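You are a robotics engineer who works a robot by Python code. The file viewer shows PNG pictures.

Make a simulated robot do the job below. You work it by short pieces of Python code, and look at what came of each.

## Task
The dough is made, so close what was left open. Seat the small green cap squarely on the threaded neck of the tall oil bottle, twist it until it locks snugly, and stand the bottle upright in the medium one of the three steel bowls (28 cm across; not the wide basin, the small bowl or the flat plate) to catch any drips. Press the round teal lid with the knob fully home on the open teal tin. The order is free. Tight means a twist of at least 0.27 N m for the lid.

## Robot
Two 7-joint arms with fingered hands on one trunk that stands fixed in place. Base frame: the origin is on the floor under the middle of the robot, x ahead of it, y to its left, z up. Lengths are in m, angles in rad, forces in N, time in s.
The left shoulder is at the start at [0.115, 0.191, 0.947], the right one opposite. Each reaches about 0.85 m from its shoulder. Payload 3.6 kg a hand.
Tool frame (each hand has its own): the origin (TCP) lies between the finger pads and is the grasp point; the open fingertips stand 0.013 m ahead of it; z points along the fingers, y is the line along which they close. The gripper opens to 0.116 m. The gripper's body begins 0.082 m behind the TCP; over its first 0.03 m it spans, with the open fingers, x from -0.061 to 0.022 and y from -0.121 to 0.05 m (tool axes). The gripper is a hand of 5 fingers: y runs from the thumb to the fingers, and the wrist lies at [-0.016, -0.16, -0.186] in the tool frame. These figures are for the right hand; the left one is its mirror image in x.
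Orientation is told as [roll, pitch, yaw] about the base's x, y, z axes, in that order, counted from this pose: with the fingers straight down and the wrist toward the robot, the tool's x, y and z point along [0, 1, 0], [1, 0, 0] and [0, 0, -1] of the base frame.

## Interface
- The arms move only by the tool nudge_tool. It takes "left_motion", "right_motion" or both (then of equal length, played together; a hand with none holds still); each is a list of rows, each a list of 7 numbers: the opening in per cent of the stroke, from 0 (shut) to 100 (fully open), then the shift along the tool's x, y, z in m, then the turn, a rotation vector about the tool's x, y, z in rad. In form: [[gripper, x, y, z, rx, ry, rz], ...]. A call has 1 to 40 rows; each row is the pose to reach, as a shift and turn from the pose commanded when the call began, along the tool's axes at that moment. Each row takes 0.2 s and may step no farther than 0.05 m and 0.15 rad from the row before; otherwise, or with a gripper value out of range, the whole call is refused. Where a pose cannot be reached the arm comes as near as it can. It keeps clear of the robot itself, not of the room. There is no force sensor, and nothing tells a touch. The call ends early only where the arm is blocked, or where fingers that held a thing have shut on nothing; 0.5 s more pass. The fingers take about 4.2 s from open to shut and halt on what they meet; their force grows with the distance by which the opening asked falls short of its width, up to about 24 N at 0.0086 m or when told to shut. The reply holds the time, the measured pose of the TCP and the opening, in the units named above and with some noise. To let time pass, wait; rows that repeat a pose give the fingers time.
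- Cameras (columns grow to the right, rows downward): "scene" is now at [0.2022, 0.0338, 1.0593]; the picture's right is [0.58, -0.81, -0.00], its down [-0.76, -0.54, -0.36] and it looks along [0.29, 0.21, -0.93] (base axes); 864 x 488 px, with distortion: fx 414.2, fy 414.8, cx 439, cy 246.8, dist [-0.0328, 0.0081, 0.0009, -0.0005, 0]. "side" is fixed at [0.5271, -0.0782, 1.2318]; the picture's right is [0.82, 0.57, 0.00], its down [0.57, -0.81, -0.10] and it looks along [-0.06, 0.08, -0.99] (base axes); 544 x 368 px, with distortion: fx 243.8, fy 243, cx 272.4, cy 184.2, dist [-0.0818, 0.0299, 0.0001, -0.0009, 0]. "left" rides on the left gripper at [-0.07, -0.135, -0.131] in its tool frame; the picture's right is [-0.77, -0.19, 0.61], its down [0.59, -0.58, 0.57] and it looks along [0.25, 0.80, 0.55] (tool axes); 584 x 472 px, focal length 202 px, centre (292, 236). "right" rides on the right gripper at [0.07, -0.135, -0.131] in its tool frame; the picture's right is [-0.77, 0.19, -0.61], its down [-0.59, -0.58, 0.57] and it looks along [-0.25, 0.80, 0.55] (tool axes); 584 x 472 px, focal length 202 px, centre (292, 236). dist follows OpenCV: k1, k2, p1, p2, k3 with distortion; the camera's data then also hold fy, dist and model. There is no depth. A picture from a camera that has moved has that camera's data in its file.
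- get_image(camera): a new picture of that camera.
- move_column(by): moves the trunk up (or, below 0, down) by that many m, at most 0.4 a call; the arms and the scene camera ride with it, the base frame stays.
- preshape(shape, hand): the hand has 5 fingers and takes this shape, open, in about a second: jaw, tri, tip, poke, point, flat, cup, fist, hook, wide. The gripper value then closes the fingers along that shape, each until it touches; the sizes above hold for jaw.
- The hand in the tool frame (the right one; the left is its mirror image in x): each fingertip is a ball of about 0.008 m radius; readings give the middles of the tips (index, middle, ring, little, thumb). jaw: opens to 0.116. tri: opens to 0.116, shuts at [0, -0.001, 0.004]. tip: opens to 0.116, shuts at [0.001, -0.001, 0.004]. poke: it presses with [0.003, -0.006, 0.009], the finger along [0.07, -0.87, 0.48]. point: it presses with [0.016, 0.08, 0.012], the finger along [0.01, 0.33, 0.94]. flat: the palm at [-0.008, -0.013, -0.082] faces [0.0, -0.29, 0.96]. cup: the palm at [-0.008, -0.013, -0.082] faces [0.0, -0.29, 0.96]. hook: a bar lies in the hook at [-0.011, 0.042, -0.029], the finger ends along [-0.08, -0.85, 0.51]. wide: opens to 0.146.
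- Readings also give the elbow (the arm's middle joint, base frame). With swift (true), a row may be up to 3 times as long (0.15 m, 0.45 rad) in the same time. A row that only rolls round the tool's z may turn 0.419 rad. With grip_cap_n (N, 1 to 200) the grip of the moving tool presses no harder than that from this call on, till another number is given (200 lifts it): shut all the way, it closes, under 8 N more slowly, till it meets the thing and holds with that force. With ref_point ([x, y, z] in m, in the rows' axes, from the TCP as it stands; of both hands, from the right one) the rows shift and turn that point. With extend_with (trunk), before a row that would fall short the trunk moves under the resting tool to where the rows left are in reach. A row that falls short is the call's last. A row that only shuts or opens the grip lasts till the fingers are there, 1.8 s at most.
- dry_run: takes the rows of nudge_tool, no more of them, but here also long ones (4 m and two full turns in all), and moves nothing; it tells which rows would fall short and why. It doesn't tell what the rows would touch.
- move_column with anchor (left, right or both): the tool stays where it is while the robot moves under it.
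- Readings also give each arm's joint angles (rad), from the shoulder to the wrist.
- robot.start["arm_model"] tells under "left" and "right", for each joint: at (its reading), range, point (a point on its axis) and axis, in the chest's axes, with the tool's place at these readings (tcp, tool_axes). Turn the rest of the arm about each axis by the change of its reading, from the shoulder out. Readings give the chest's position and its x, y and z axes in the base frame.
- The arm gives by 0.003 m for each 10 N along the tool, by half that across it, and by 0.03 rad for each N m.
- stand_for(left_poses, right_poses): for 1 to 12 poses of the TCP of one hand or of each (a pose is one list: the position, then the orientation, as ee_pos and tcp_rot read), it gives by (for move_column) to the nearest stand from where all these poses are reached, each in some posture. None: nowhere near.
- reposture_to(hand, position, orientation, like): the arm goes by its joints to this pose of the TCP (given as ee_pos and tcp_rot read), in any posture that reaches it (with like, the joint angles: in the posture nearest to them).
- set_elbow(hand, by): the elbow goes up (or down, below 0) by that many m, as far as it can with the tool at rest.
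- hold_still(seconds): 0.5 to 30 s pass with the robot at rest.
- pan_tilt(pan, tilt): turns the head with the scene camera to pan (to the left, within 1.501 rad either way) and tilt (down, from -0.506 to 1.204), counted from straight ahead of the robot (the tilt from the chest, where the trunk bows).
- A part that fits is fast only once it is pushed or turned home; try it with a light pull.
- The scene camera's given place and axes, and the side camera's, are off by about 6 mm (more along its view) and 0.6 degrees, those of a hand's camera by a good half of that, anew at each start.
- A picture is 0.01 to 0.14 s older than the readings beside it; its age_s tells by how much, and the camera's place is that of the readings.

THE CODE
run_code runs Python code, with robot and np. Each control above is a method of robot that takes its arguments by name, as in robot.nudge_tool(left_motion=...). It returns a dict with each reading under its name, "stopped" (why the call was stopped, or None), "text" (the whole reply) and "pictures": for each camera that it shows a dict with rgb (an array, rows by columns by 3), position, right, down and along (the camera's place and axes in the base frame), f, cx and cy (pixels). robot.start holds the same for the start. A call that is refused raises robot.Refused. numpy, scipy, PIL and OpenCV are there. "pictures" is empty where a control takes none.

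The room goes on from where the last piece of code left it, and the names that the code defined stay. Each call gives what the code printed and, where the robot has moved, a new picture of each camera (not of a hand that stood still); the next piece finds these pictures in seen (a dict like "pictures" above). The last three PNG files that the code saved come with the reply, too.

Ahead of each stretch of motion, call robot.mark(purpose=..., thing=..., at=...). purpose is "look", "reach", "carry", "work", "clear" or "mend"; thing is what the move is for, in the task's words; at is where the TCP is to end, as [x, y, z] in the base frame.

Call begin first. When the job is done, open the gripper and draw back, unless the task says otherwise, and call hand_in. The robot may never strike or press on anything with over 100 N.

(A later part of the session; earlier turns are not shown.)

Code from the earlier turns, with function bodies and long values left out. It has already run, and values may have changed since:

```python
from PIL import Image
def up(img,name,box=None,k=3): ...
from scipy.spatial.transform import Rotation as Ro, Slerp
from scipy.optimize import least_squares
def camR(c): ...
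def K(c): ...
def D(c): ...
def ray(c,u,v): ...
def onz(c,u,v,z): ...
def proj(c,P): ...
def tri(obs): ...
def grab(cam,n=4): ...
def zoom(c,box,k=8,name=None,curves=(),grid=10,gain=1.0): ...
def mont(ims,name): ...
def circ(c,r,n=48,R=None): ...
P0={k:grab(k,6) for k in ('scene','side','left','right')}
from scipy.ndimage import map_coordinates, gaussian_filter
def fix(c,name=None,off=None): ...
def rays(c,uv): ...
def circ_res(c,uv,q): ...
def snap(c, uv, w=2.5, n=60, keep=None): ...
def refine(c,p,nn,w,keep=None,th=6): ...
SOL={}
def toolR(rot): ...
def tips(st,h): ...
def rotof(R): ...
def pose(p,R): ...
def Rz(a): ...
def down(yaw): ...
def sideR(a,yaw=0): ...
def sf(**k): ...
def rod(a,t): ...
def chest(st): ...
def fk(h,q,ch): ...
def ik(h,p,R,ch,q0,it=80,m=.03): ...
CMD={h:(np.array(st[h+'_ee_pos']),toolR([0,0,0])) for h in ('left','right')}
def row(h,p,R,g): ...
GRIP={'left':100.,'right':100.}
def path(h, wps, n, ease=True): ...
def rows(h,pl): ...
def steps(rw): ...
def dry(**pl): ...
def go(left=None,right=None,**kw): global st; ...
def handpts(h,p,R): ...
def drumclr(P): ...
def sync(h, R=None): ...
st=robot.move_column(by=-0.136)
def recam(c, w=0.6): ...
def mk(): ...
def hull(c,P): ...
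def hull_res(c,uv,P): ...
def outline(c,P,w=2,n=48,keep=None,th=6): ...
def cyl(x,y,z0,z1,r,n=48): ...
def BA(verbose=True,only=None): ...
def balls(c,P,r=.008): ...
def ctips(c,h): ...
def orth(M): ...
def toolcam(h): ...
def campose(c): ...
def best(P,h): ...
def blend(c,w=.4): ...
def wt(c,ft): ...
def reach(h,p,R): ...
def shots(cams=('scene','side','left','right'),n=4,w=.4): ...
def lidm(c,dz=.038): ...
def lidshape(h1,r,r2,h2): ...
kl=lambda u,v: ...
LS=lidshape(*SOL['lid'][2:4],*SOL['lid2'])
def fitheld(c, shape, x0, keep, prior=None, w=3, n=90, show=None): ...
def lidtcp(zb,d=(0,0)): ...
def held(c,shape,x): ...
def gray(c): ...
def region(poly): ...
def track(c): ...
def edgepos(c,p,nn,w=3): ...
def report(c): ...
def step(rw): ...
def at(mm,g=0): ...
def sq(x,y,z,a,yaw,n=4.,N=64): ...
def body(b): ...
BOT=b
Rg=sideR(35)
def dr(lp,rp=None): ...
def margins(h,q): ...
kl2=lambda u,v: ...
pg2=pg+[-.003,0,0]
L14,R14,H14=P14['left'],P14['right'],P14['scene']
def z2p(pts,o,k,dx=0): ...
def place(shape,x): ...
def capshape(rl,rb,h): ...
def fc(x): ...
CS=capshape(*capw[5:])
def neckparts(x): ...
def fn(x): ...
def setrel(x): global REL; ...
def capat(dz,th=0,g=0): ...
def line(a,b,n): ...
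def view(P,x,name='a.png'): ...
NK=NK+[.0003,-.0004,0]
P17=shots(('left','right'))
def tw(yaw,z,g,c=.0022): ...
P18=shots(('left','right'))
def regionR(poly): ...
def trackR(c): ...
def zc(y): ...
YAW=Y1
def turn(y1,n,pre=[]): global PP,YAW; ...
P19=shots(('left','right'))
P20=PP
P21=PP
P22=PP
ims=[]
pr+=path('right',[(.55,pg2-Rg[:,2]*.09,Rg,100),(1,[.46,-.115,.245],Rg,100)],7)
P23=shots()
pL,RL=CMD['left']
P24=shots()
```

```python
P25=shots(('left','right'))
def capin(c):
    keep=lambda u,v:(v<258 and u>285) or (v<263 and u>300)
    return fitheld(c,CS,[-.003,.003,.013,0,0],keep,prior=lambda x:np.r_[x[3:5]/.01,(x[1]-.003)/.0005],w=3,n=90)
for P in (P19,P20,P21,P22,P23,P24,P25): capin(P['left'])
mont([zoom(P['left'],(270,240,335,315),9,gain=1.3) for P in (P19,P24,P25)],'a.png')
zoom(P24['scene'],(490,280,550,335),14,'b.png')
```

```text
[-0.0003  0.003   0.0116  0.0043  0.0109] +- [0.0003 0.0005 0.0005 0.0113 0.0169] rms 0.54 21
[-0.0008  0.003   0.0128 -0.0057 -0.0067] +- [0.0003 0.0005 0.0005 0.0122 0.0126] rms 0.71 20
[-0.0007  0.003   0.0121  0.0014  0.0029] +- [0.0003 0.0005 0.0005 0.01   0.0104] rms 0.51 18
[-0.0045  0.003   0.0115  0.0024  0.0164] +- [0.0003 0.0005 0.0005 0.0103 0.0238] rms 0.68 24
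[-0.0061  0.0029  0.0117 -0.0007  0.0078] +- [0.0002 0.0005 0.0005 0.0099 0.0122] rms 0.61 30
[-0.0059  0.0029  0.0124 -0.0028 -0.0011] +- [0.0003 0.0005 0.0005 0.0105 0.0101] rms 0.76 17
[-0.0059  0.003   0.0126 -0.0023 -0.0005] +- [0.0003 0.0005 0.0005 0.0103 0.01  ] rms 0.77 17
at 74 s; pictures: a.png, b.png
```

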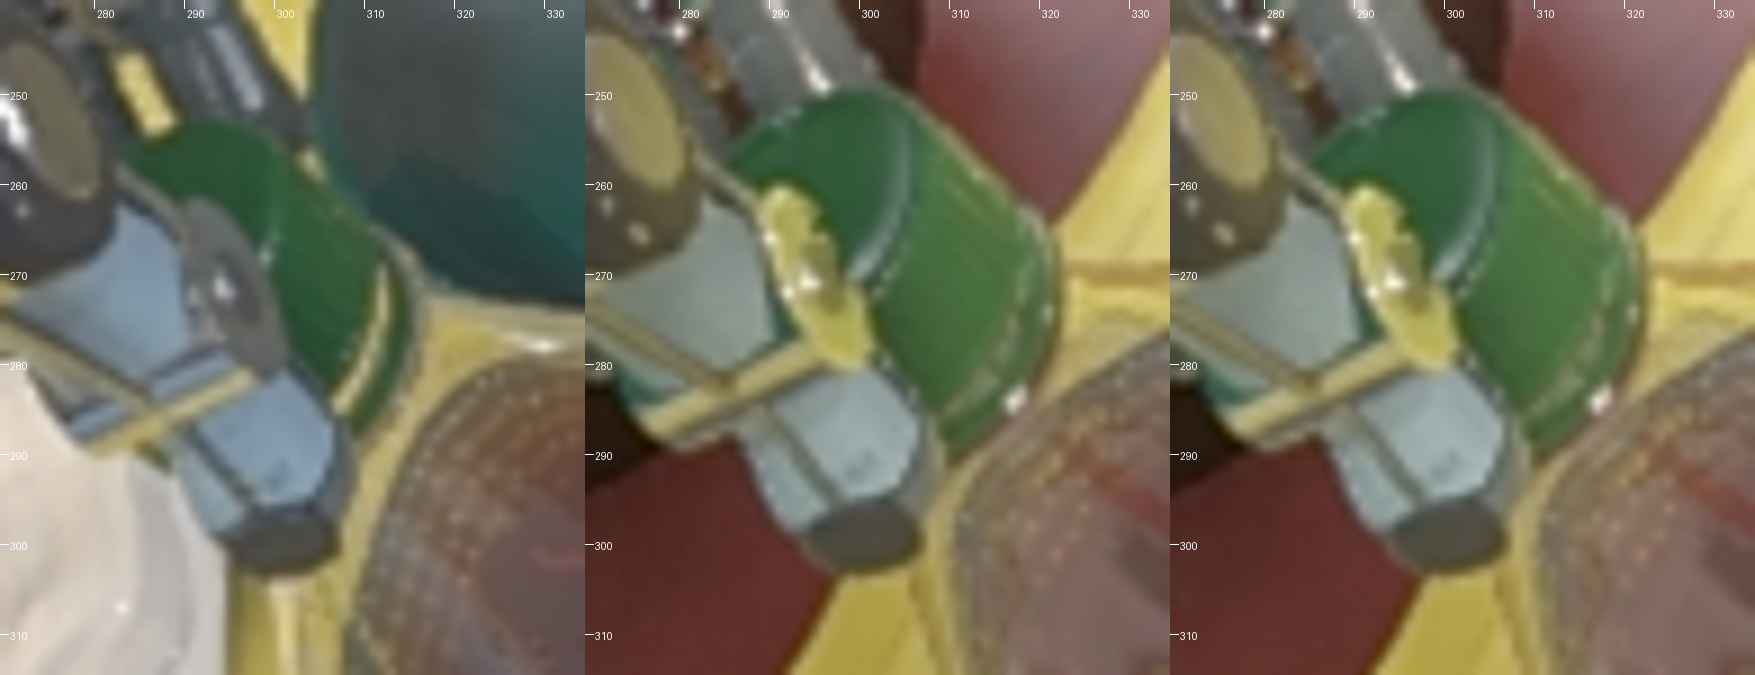

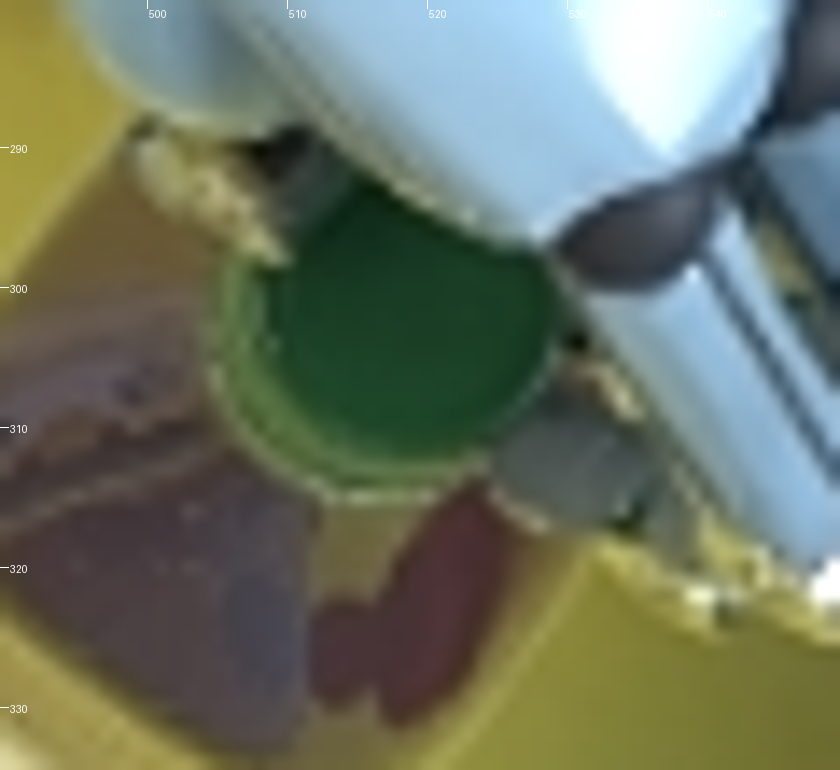

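```python
bw=SOL['bowl'].copy(); print(bw)
for c in (L14,P21['left']):
    uv=outline(fix(c),circ(bw[:3],bw[3],96),3,60); print(least_squares(lambda d:circ_res(fix(c),uv,bw+[d[0],d[1],0,0]),[0,0.],loss='cauchy',f_scale=.5,x_scale=.001).x)
YB=-42; offb=np.array([-.006,.003,0])
def bt(xy,z,yaw,g=0): R=down(yaw); return (np.r_[xy,z]-R@offb,R,g)
s0=(CMD['left'][0]+CMD['left'][1]@offb)[:2]; s1=bw[:2]; z0=CMD['left'][0][2]
def sm(t,a,b): u=np.clip((t-a)/(b-a),0,1); return u*u*(3-2*u)
pl=[]
for t in np.arange(1,27)/26:
    u=sm(t,.1,.86); z=z0+(.36-z0)*sm(t,0,.33)+(.289-.36)*sm(t,.66,1)
    pl.append(bt(s0+(s1-s0)*u,z,YAW+(YB-YAW)*sm(t,.02,.85)))
print([(round(float(np.linalg.norm(p[:2]-s1)),3),round(float(p[2]-.272),3)) for p,R,g in pl])
r=robot.dry_run(left_motion=rows('left',pl))['text']; print(r)
if r.startswith('every'):
    robot.mark(purpose='carry',thing='oil bottle',at=bt(s1,.276,YB)[0].tolist())
    go(left=pl); P26=shots(n=2); capin(P26['left'])
    b2=BOT.copy(); b2[:2]=s1; b2[3]=np.radians(YB-YAW-4)
    cv=[(body(b2)+[0,0,.016],'red'),(circ(bw[:3],bw[3]),'cyan')]
    mont([zoom(fix(P26['left']),(260,230,470,450),4,curves=cv),zoom(fix(P26['scene']),(440,130,620,290),5,curves=cv)],'a.png')
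```

```text
[0.7022 0.1187 0.0603 0.1405]
[-0.0001  0.0002]
[-0.0007 -0.0003]
[(0.247, 0.019), (0.247, 0.027), (0.246, 0.037), (0.243, 0.049), (0.236, 0.061), (0.227, 0.073), (0.215, 0.082), (0.2, 0.087), (0.184, 0.088), (0.167, 0.088), (0.149, 0.088), (0.13, 0.088), (0.111, 0.088), (0.092, 0.088), (0.074, 0.088), (0.057, 0.088), (0.041, 0.088), (0.027, 0.086), (0.016, 0.08), (0.008, 0.071), (0.005, 0.059), (0.007, 0.047), (0.007, 0.036), (0.007, 0.026), (0.007, 0.02), (0.007, 0.017)]
every row is in reach
left fingertips at the last pose, as now bent (base frame): [[0.718, 0.1, 0.284], [0.728, 0.117, 0.284], [0.736, 0.133, 0.289], [0.749, 0.143, 0.306], [0.688, 0.138, 0.285]]
t 79.9 stopped None
left pos [0.704, 0.1239, 0.2881] rot [0.001, 0.003, -0.738] gap 0.0288 err [ 0.0001 -0.0012 -0.0009] [ 0.0028  0.0016 -0.005 ] q [1.41, 1.011, -1.529, 1.332, 0.0, -0.038, 1.33]
[-0.0055  0.0028  0.0124 -0.0075 -0.0013] +- [0.0002 0.0005 0.0005 0.0137 0.0099] rms 0.58 28
at 80 s; pictures: scene, left, side, a.png
```

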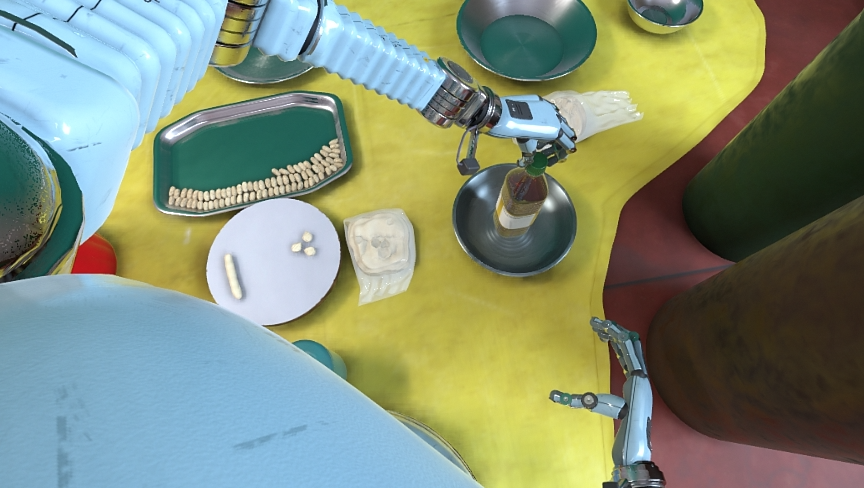

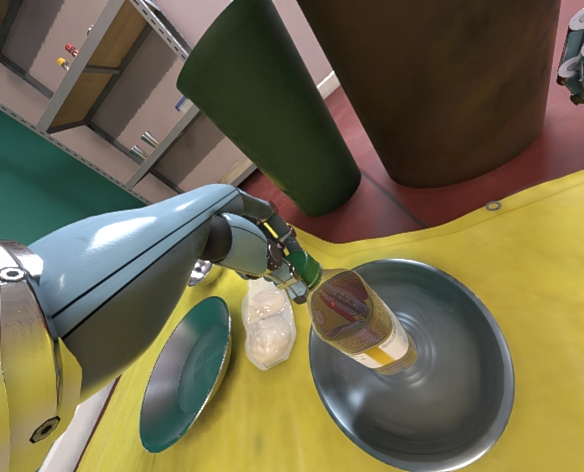

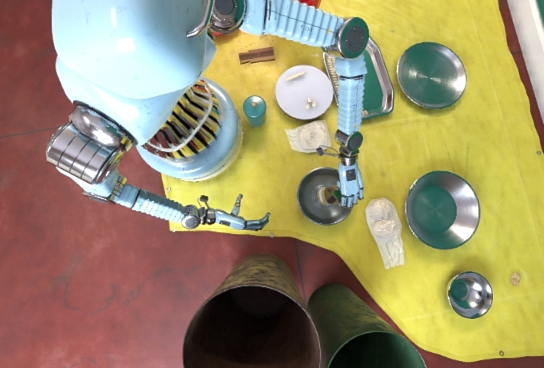

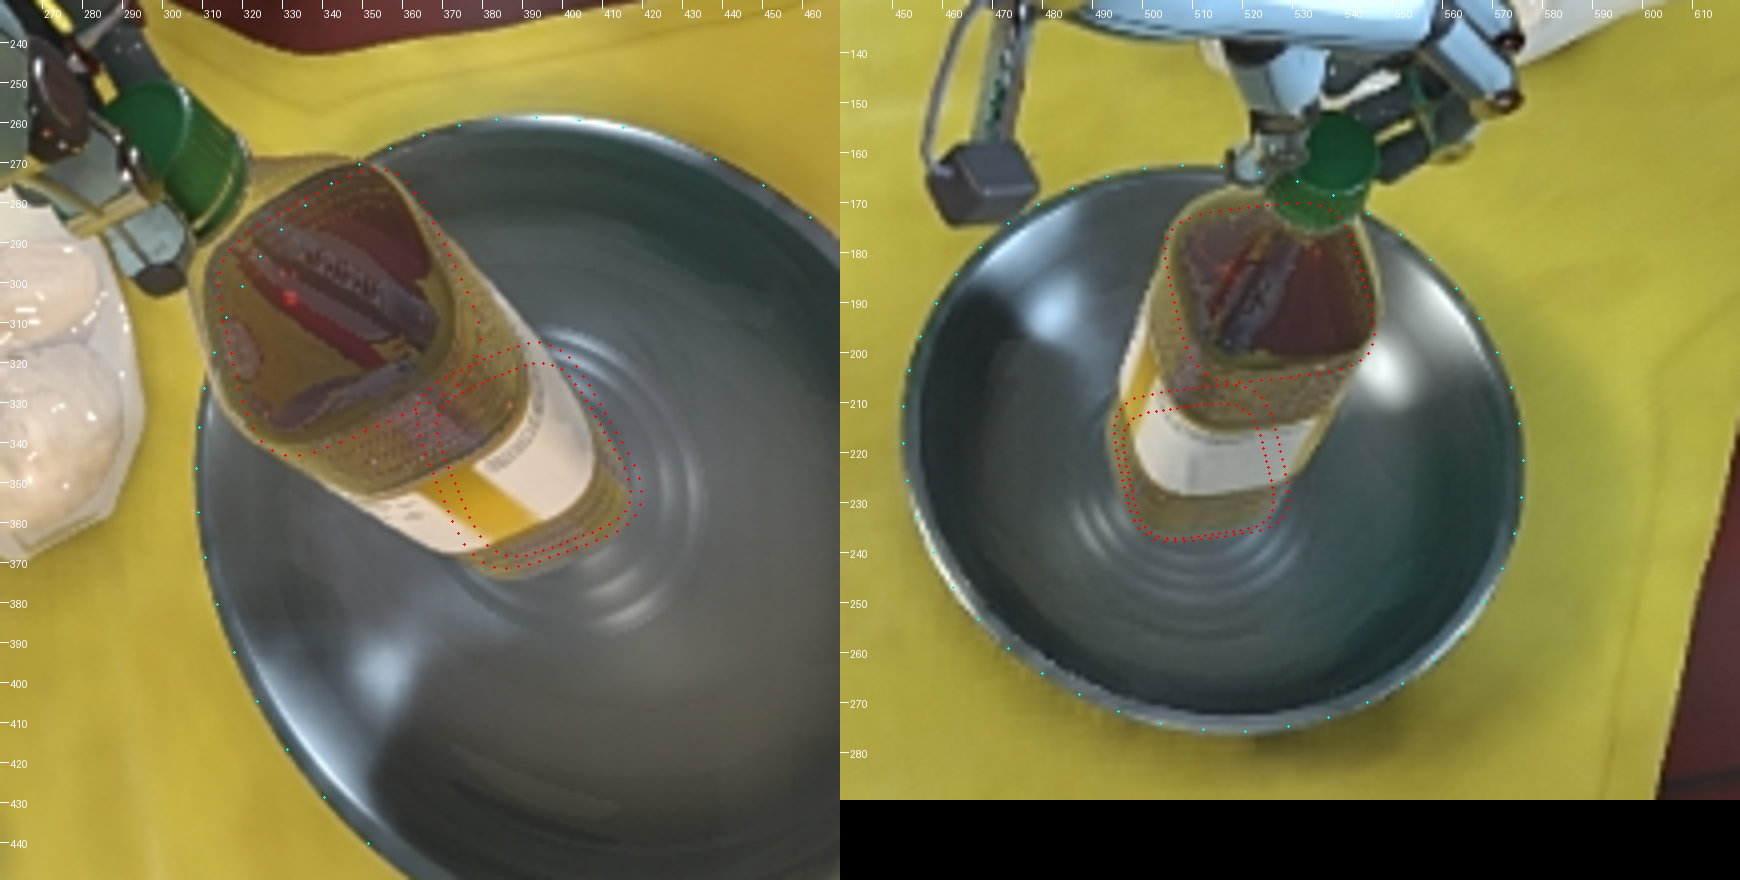

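```python
robot.mark(purpose='carry',thing='oil bottle',at=bt(s1,.2735,YB)[0].tolist())
go(left=[bt(s1,z,YB) for z in (.286,.282,.2785,.2755,.2735)]); P27=shots(n=2,w=0); capin(P27['left'])
print(P27['left']['raw'][0]-CMD['left'][0],fk('left',st['left_joint angles'],chest(st))[0]-CMD['left'][0])
print(P26['left']['raw'][0]-P26['left']['cmd']['left'][0])
cv=[(body(b2)+[0,0,.003],'red'),(circ(bw[:3],bw[3]),'cyan')]
mont([zoom(fix(P27['left']),(260,230,470,450),4,curves=cv),zoom(fix(P27['scene']),(440,130,620,290),5,curves=cv)],'a.png')
```

```text
t 81.3 stopped None
left pos [0.7052, 0.1258, 0.2769] rot [-0.001, 0.001, -0.735] gap 0.0292 err [0.0013 0.0007 0.0034] [-0.0001  0.0014 -0.002 ] q [1.375, 0.976, -1.494, 1.271, -0.012, -0.01, 1.314]
[-0.0054  0.0028  0.012  -0.005  -0.0006] +- [0.0002 0.0005 0.0005 0.0116 0.0098] rms 0.39 25
[ 0.0016 -0.0004  0.0031] [0.0002 0.0008 0.0026]
[-0.     -0.0023 -0.0002]
at 81 s; pictures: scene, left, side, a.png
```

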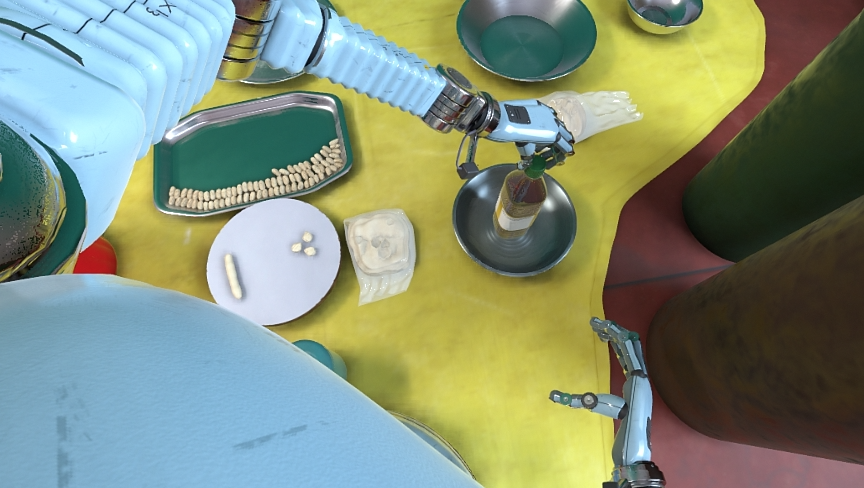

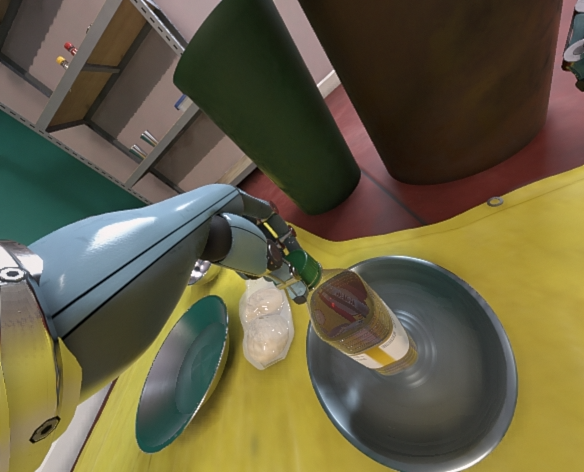

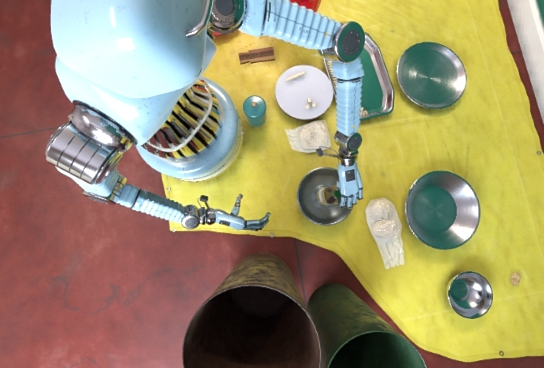

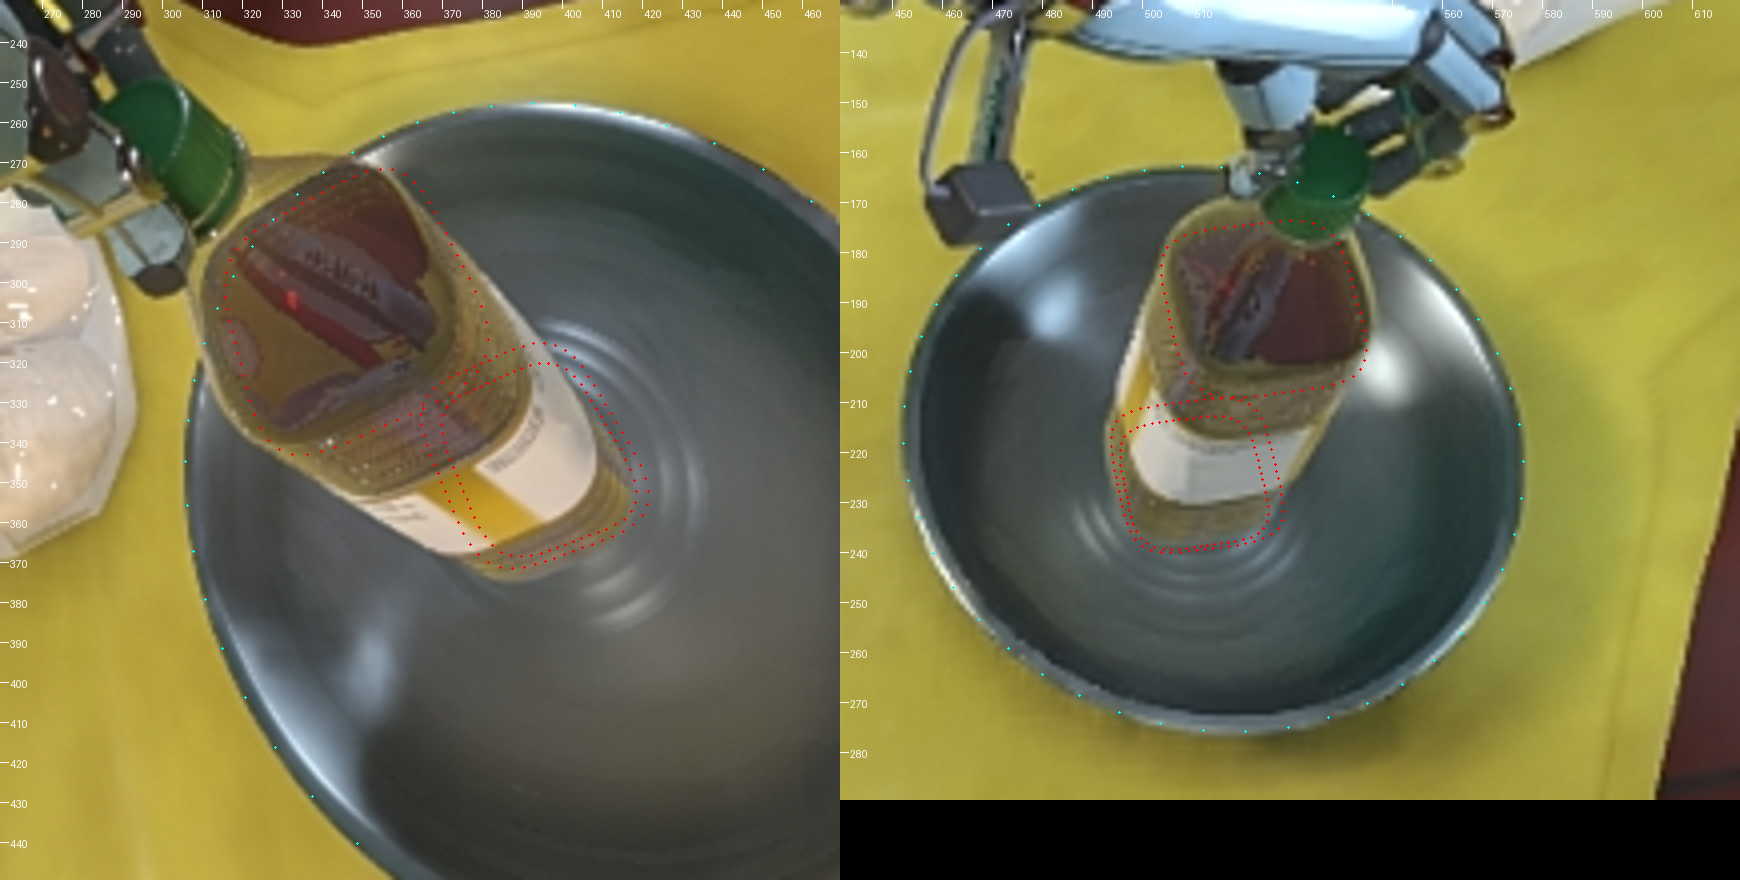

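```python
end=[.56,.2,.40]
robot.mark(purpose='clear',thing='oil bottle',at=end)
p0,Ra=CMD['left']; pl=[(p0,Ra,55)]; GRIP['left']=55
pl+=path('left',[(.4,p0+[-.003,.002,.06],Ra,72),(1,end,down(-30),100)],9,ease=False)
go(left=pl); P28=shots()
cv=[(body(b2)+[0,0,.003],'red'),(circ(bw[:3],bw[3]),'cyan'),(place(CS,np.r_[s1,NK[2]-.011,0,0])[::3],'yellow')]
q=proj(fix(P28['left']),[*s1,.14])[0]; q2=proj(fix(P28['right']),[*s1,.14])[0]
mont([zoom(fix(P28['scene']),(440,130,600,290),4,curves=cv),zoom(fix(P28['left']),(q[0]-90,q[1]-90,q[0]+90,q[1]+90),3.5,curves=cv),zoom(fix(P28['right']),(q2[0]-60,q2[1]-80,q2[0]+70,q2[1]+80),4,curves=cv)],'a.png')
tn=np.array([.1815,.2626,0]); cv=[(LS[::2]+tn+[0,0,.1226],'yellow'),(circ(tn+[0,0,.004],.0524),'red')]
mont([zoom(fix(L14),(150,395,275,472),7,curves=cv),zoom(fix(L14),(150,395,275,472),7)],'b.png')
mont([zoom(P['side'],(170,0,520,340),2.5,grid=0) for P in (P0,P28)],'c.png')
```

```text
t 85.4 stopped None
left pos [0.5572, 0.1992, 0.3984] rot [0.001, -0.003, -0.522] gap 0.1158 err [-0.0028 -0.0008 -0.0016] [-0.0006 -0.0031  0.0016] q [1.084, 1.592, -1.316, 2.204, -0.257, -0.48, 1.627]
at 85 s; pictures: scene, left, side, a.png, b.png, c.png
```

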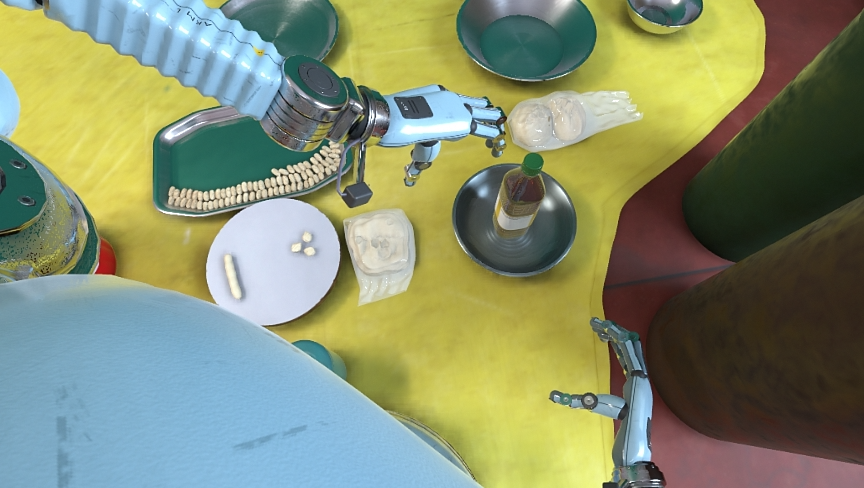

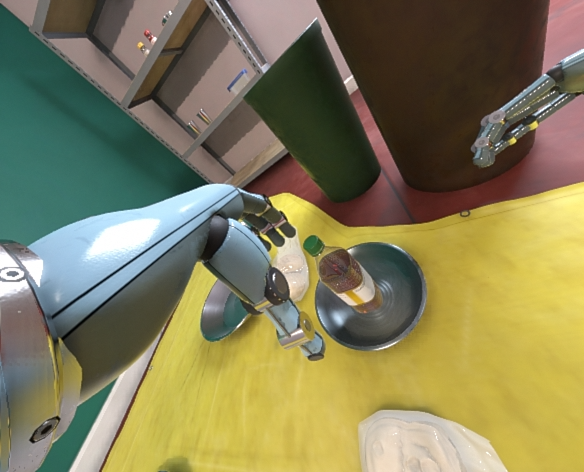

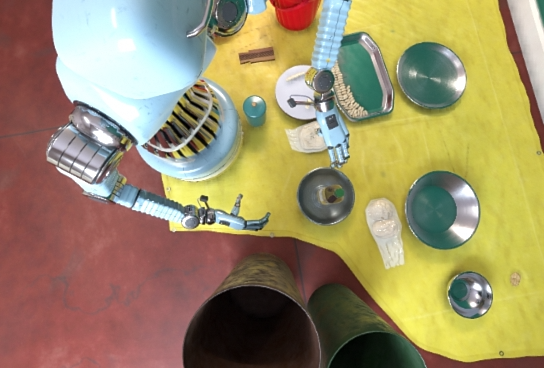

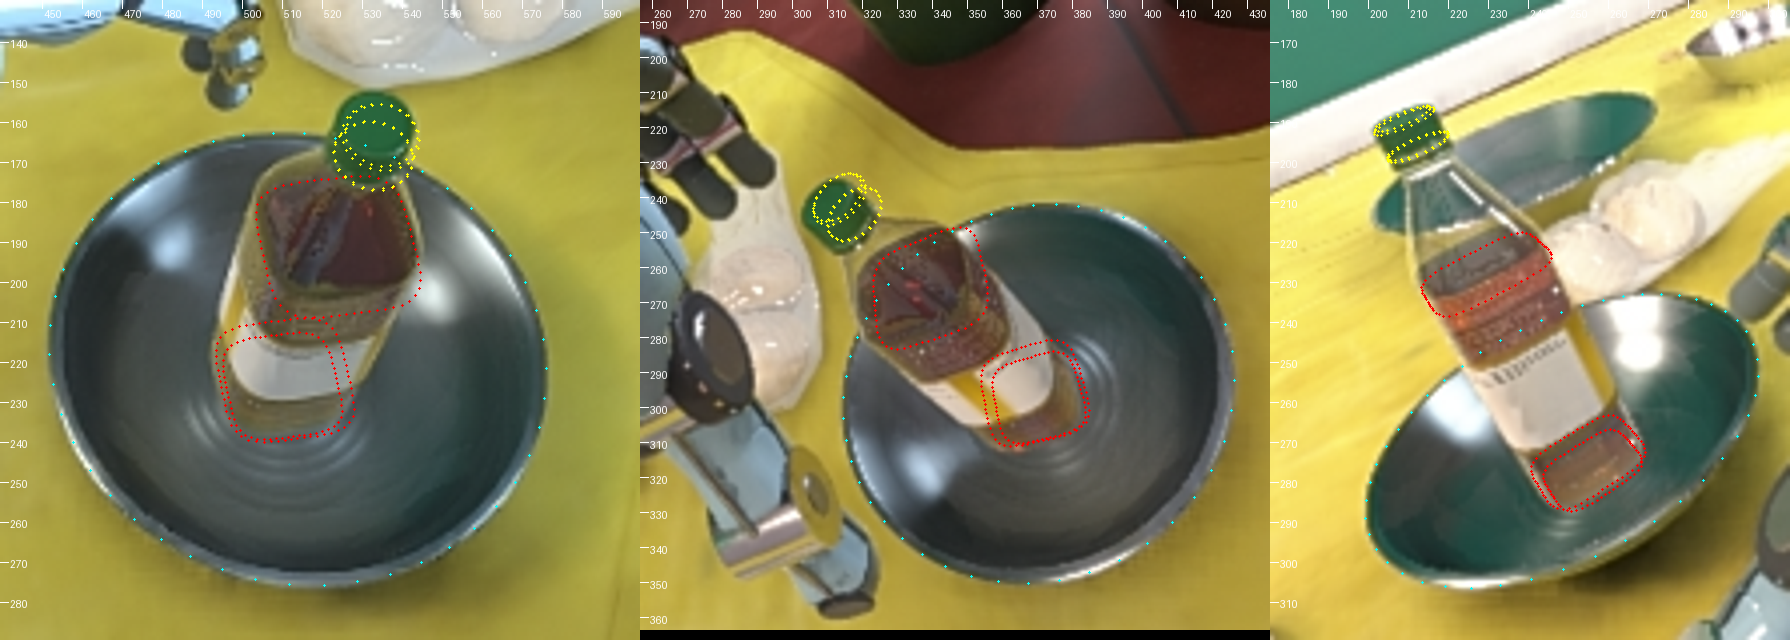

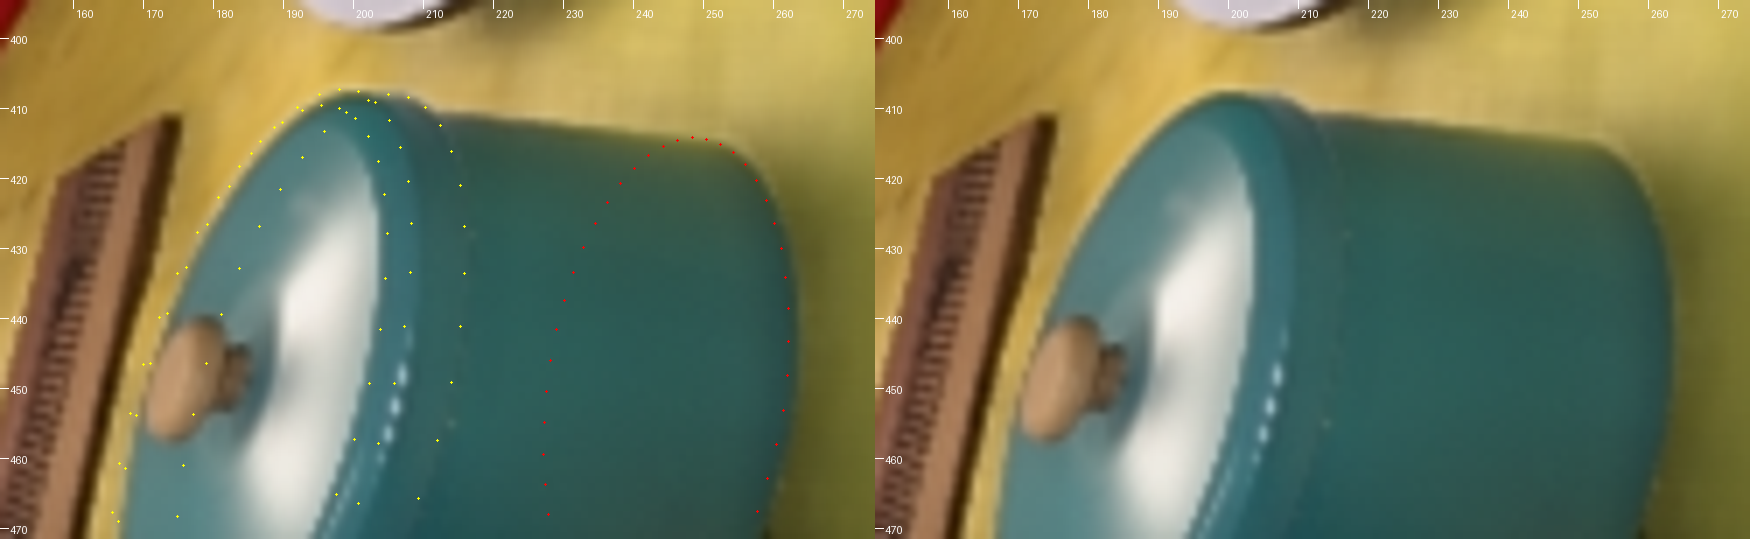

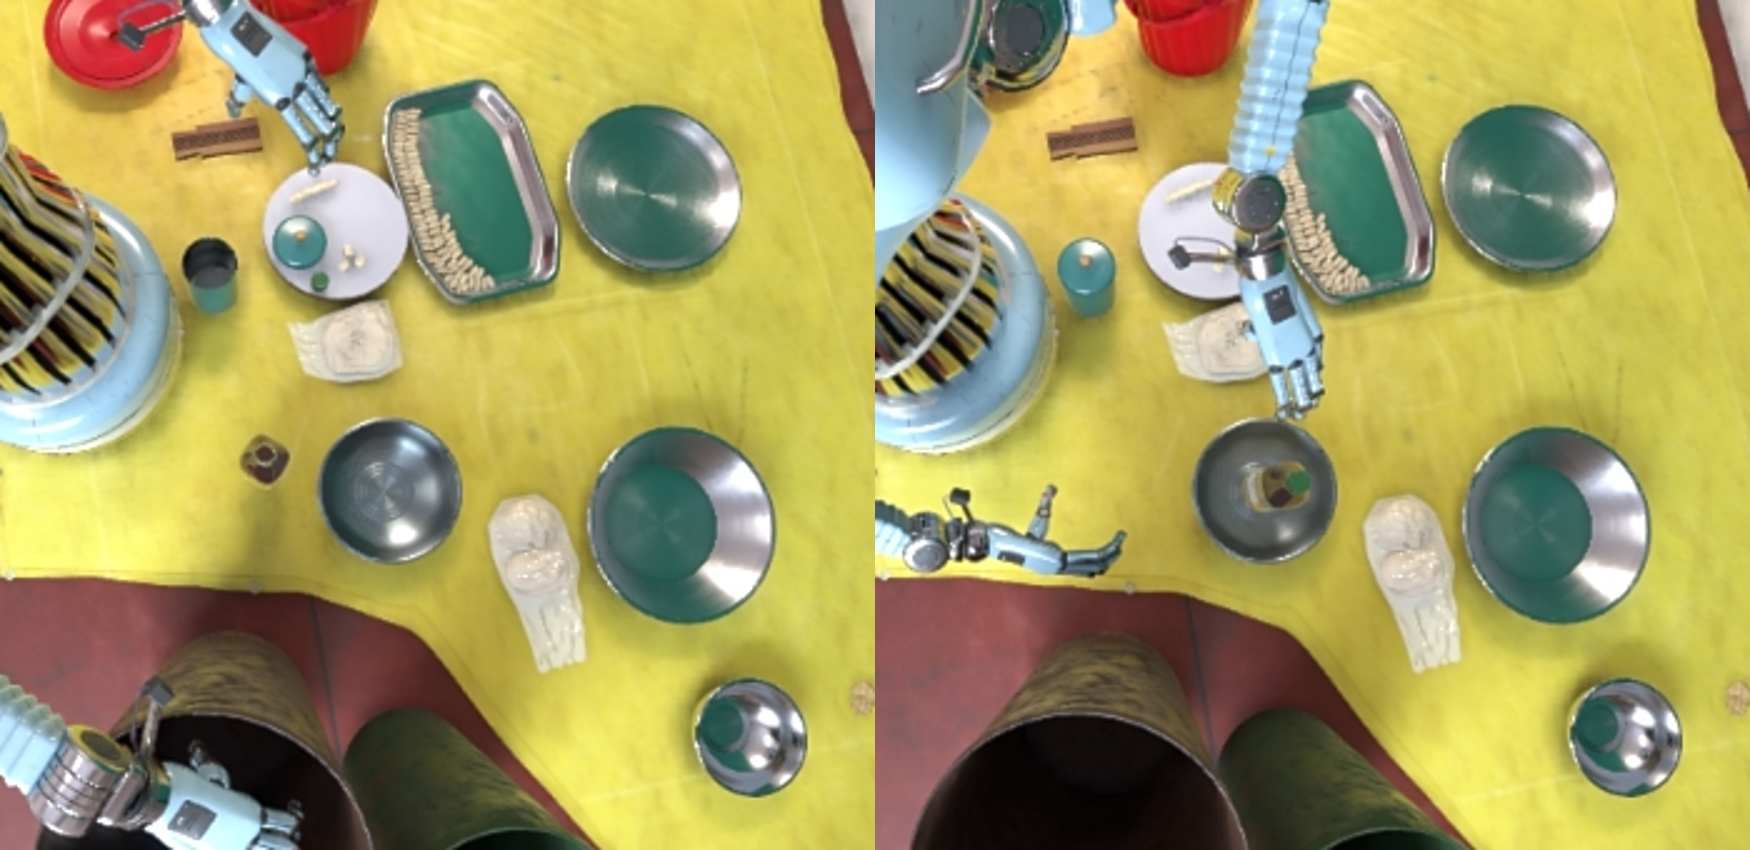

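Request:
hand_in()

```text
Handed in.
```

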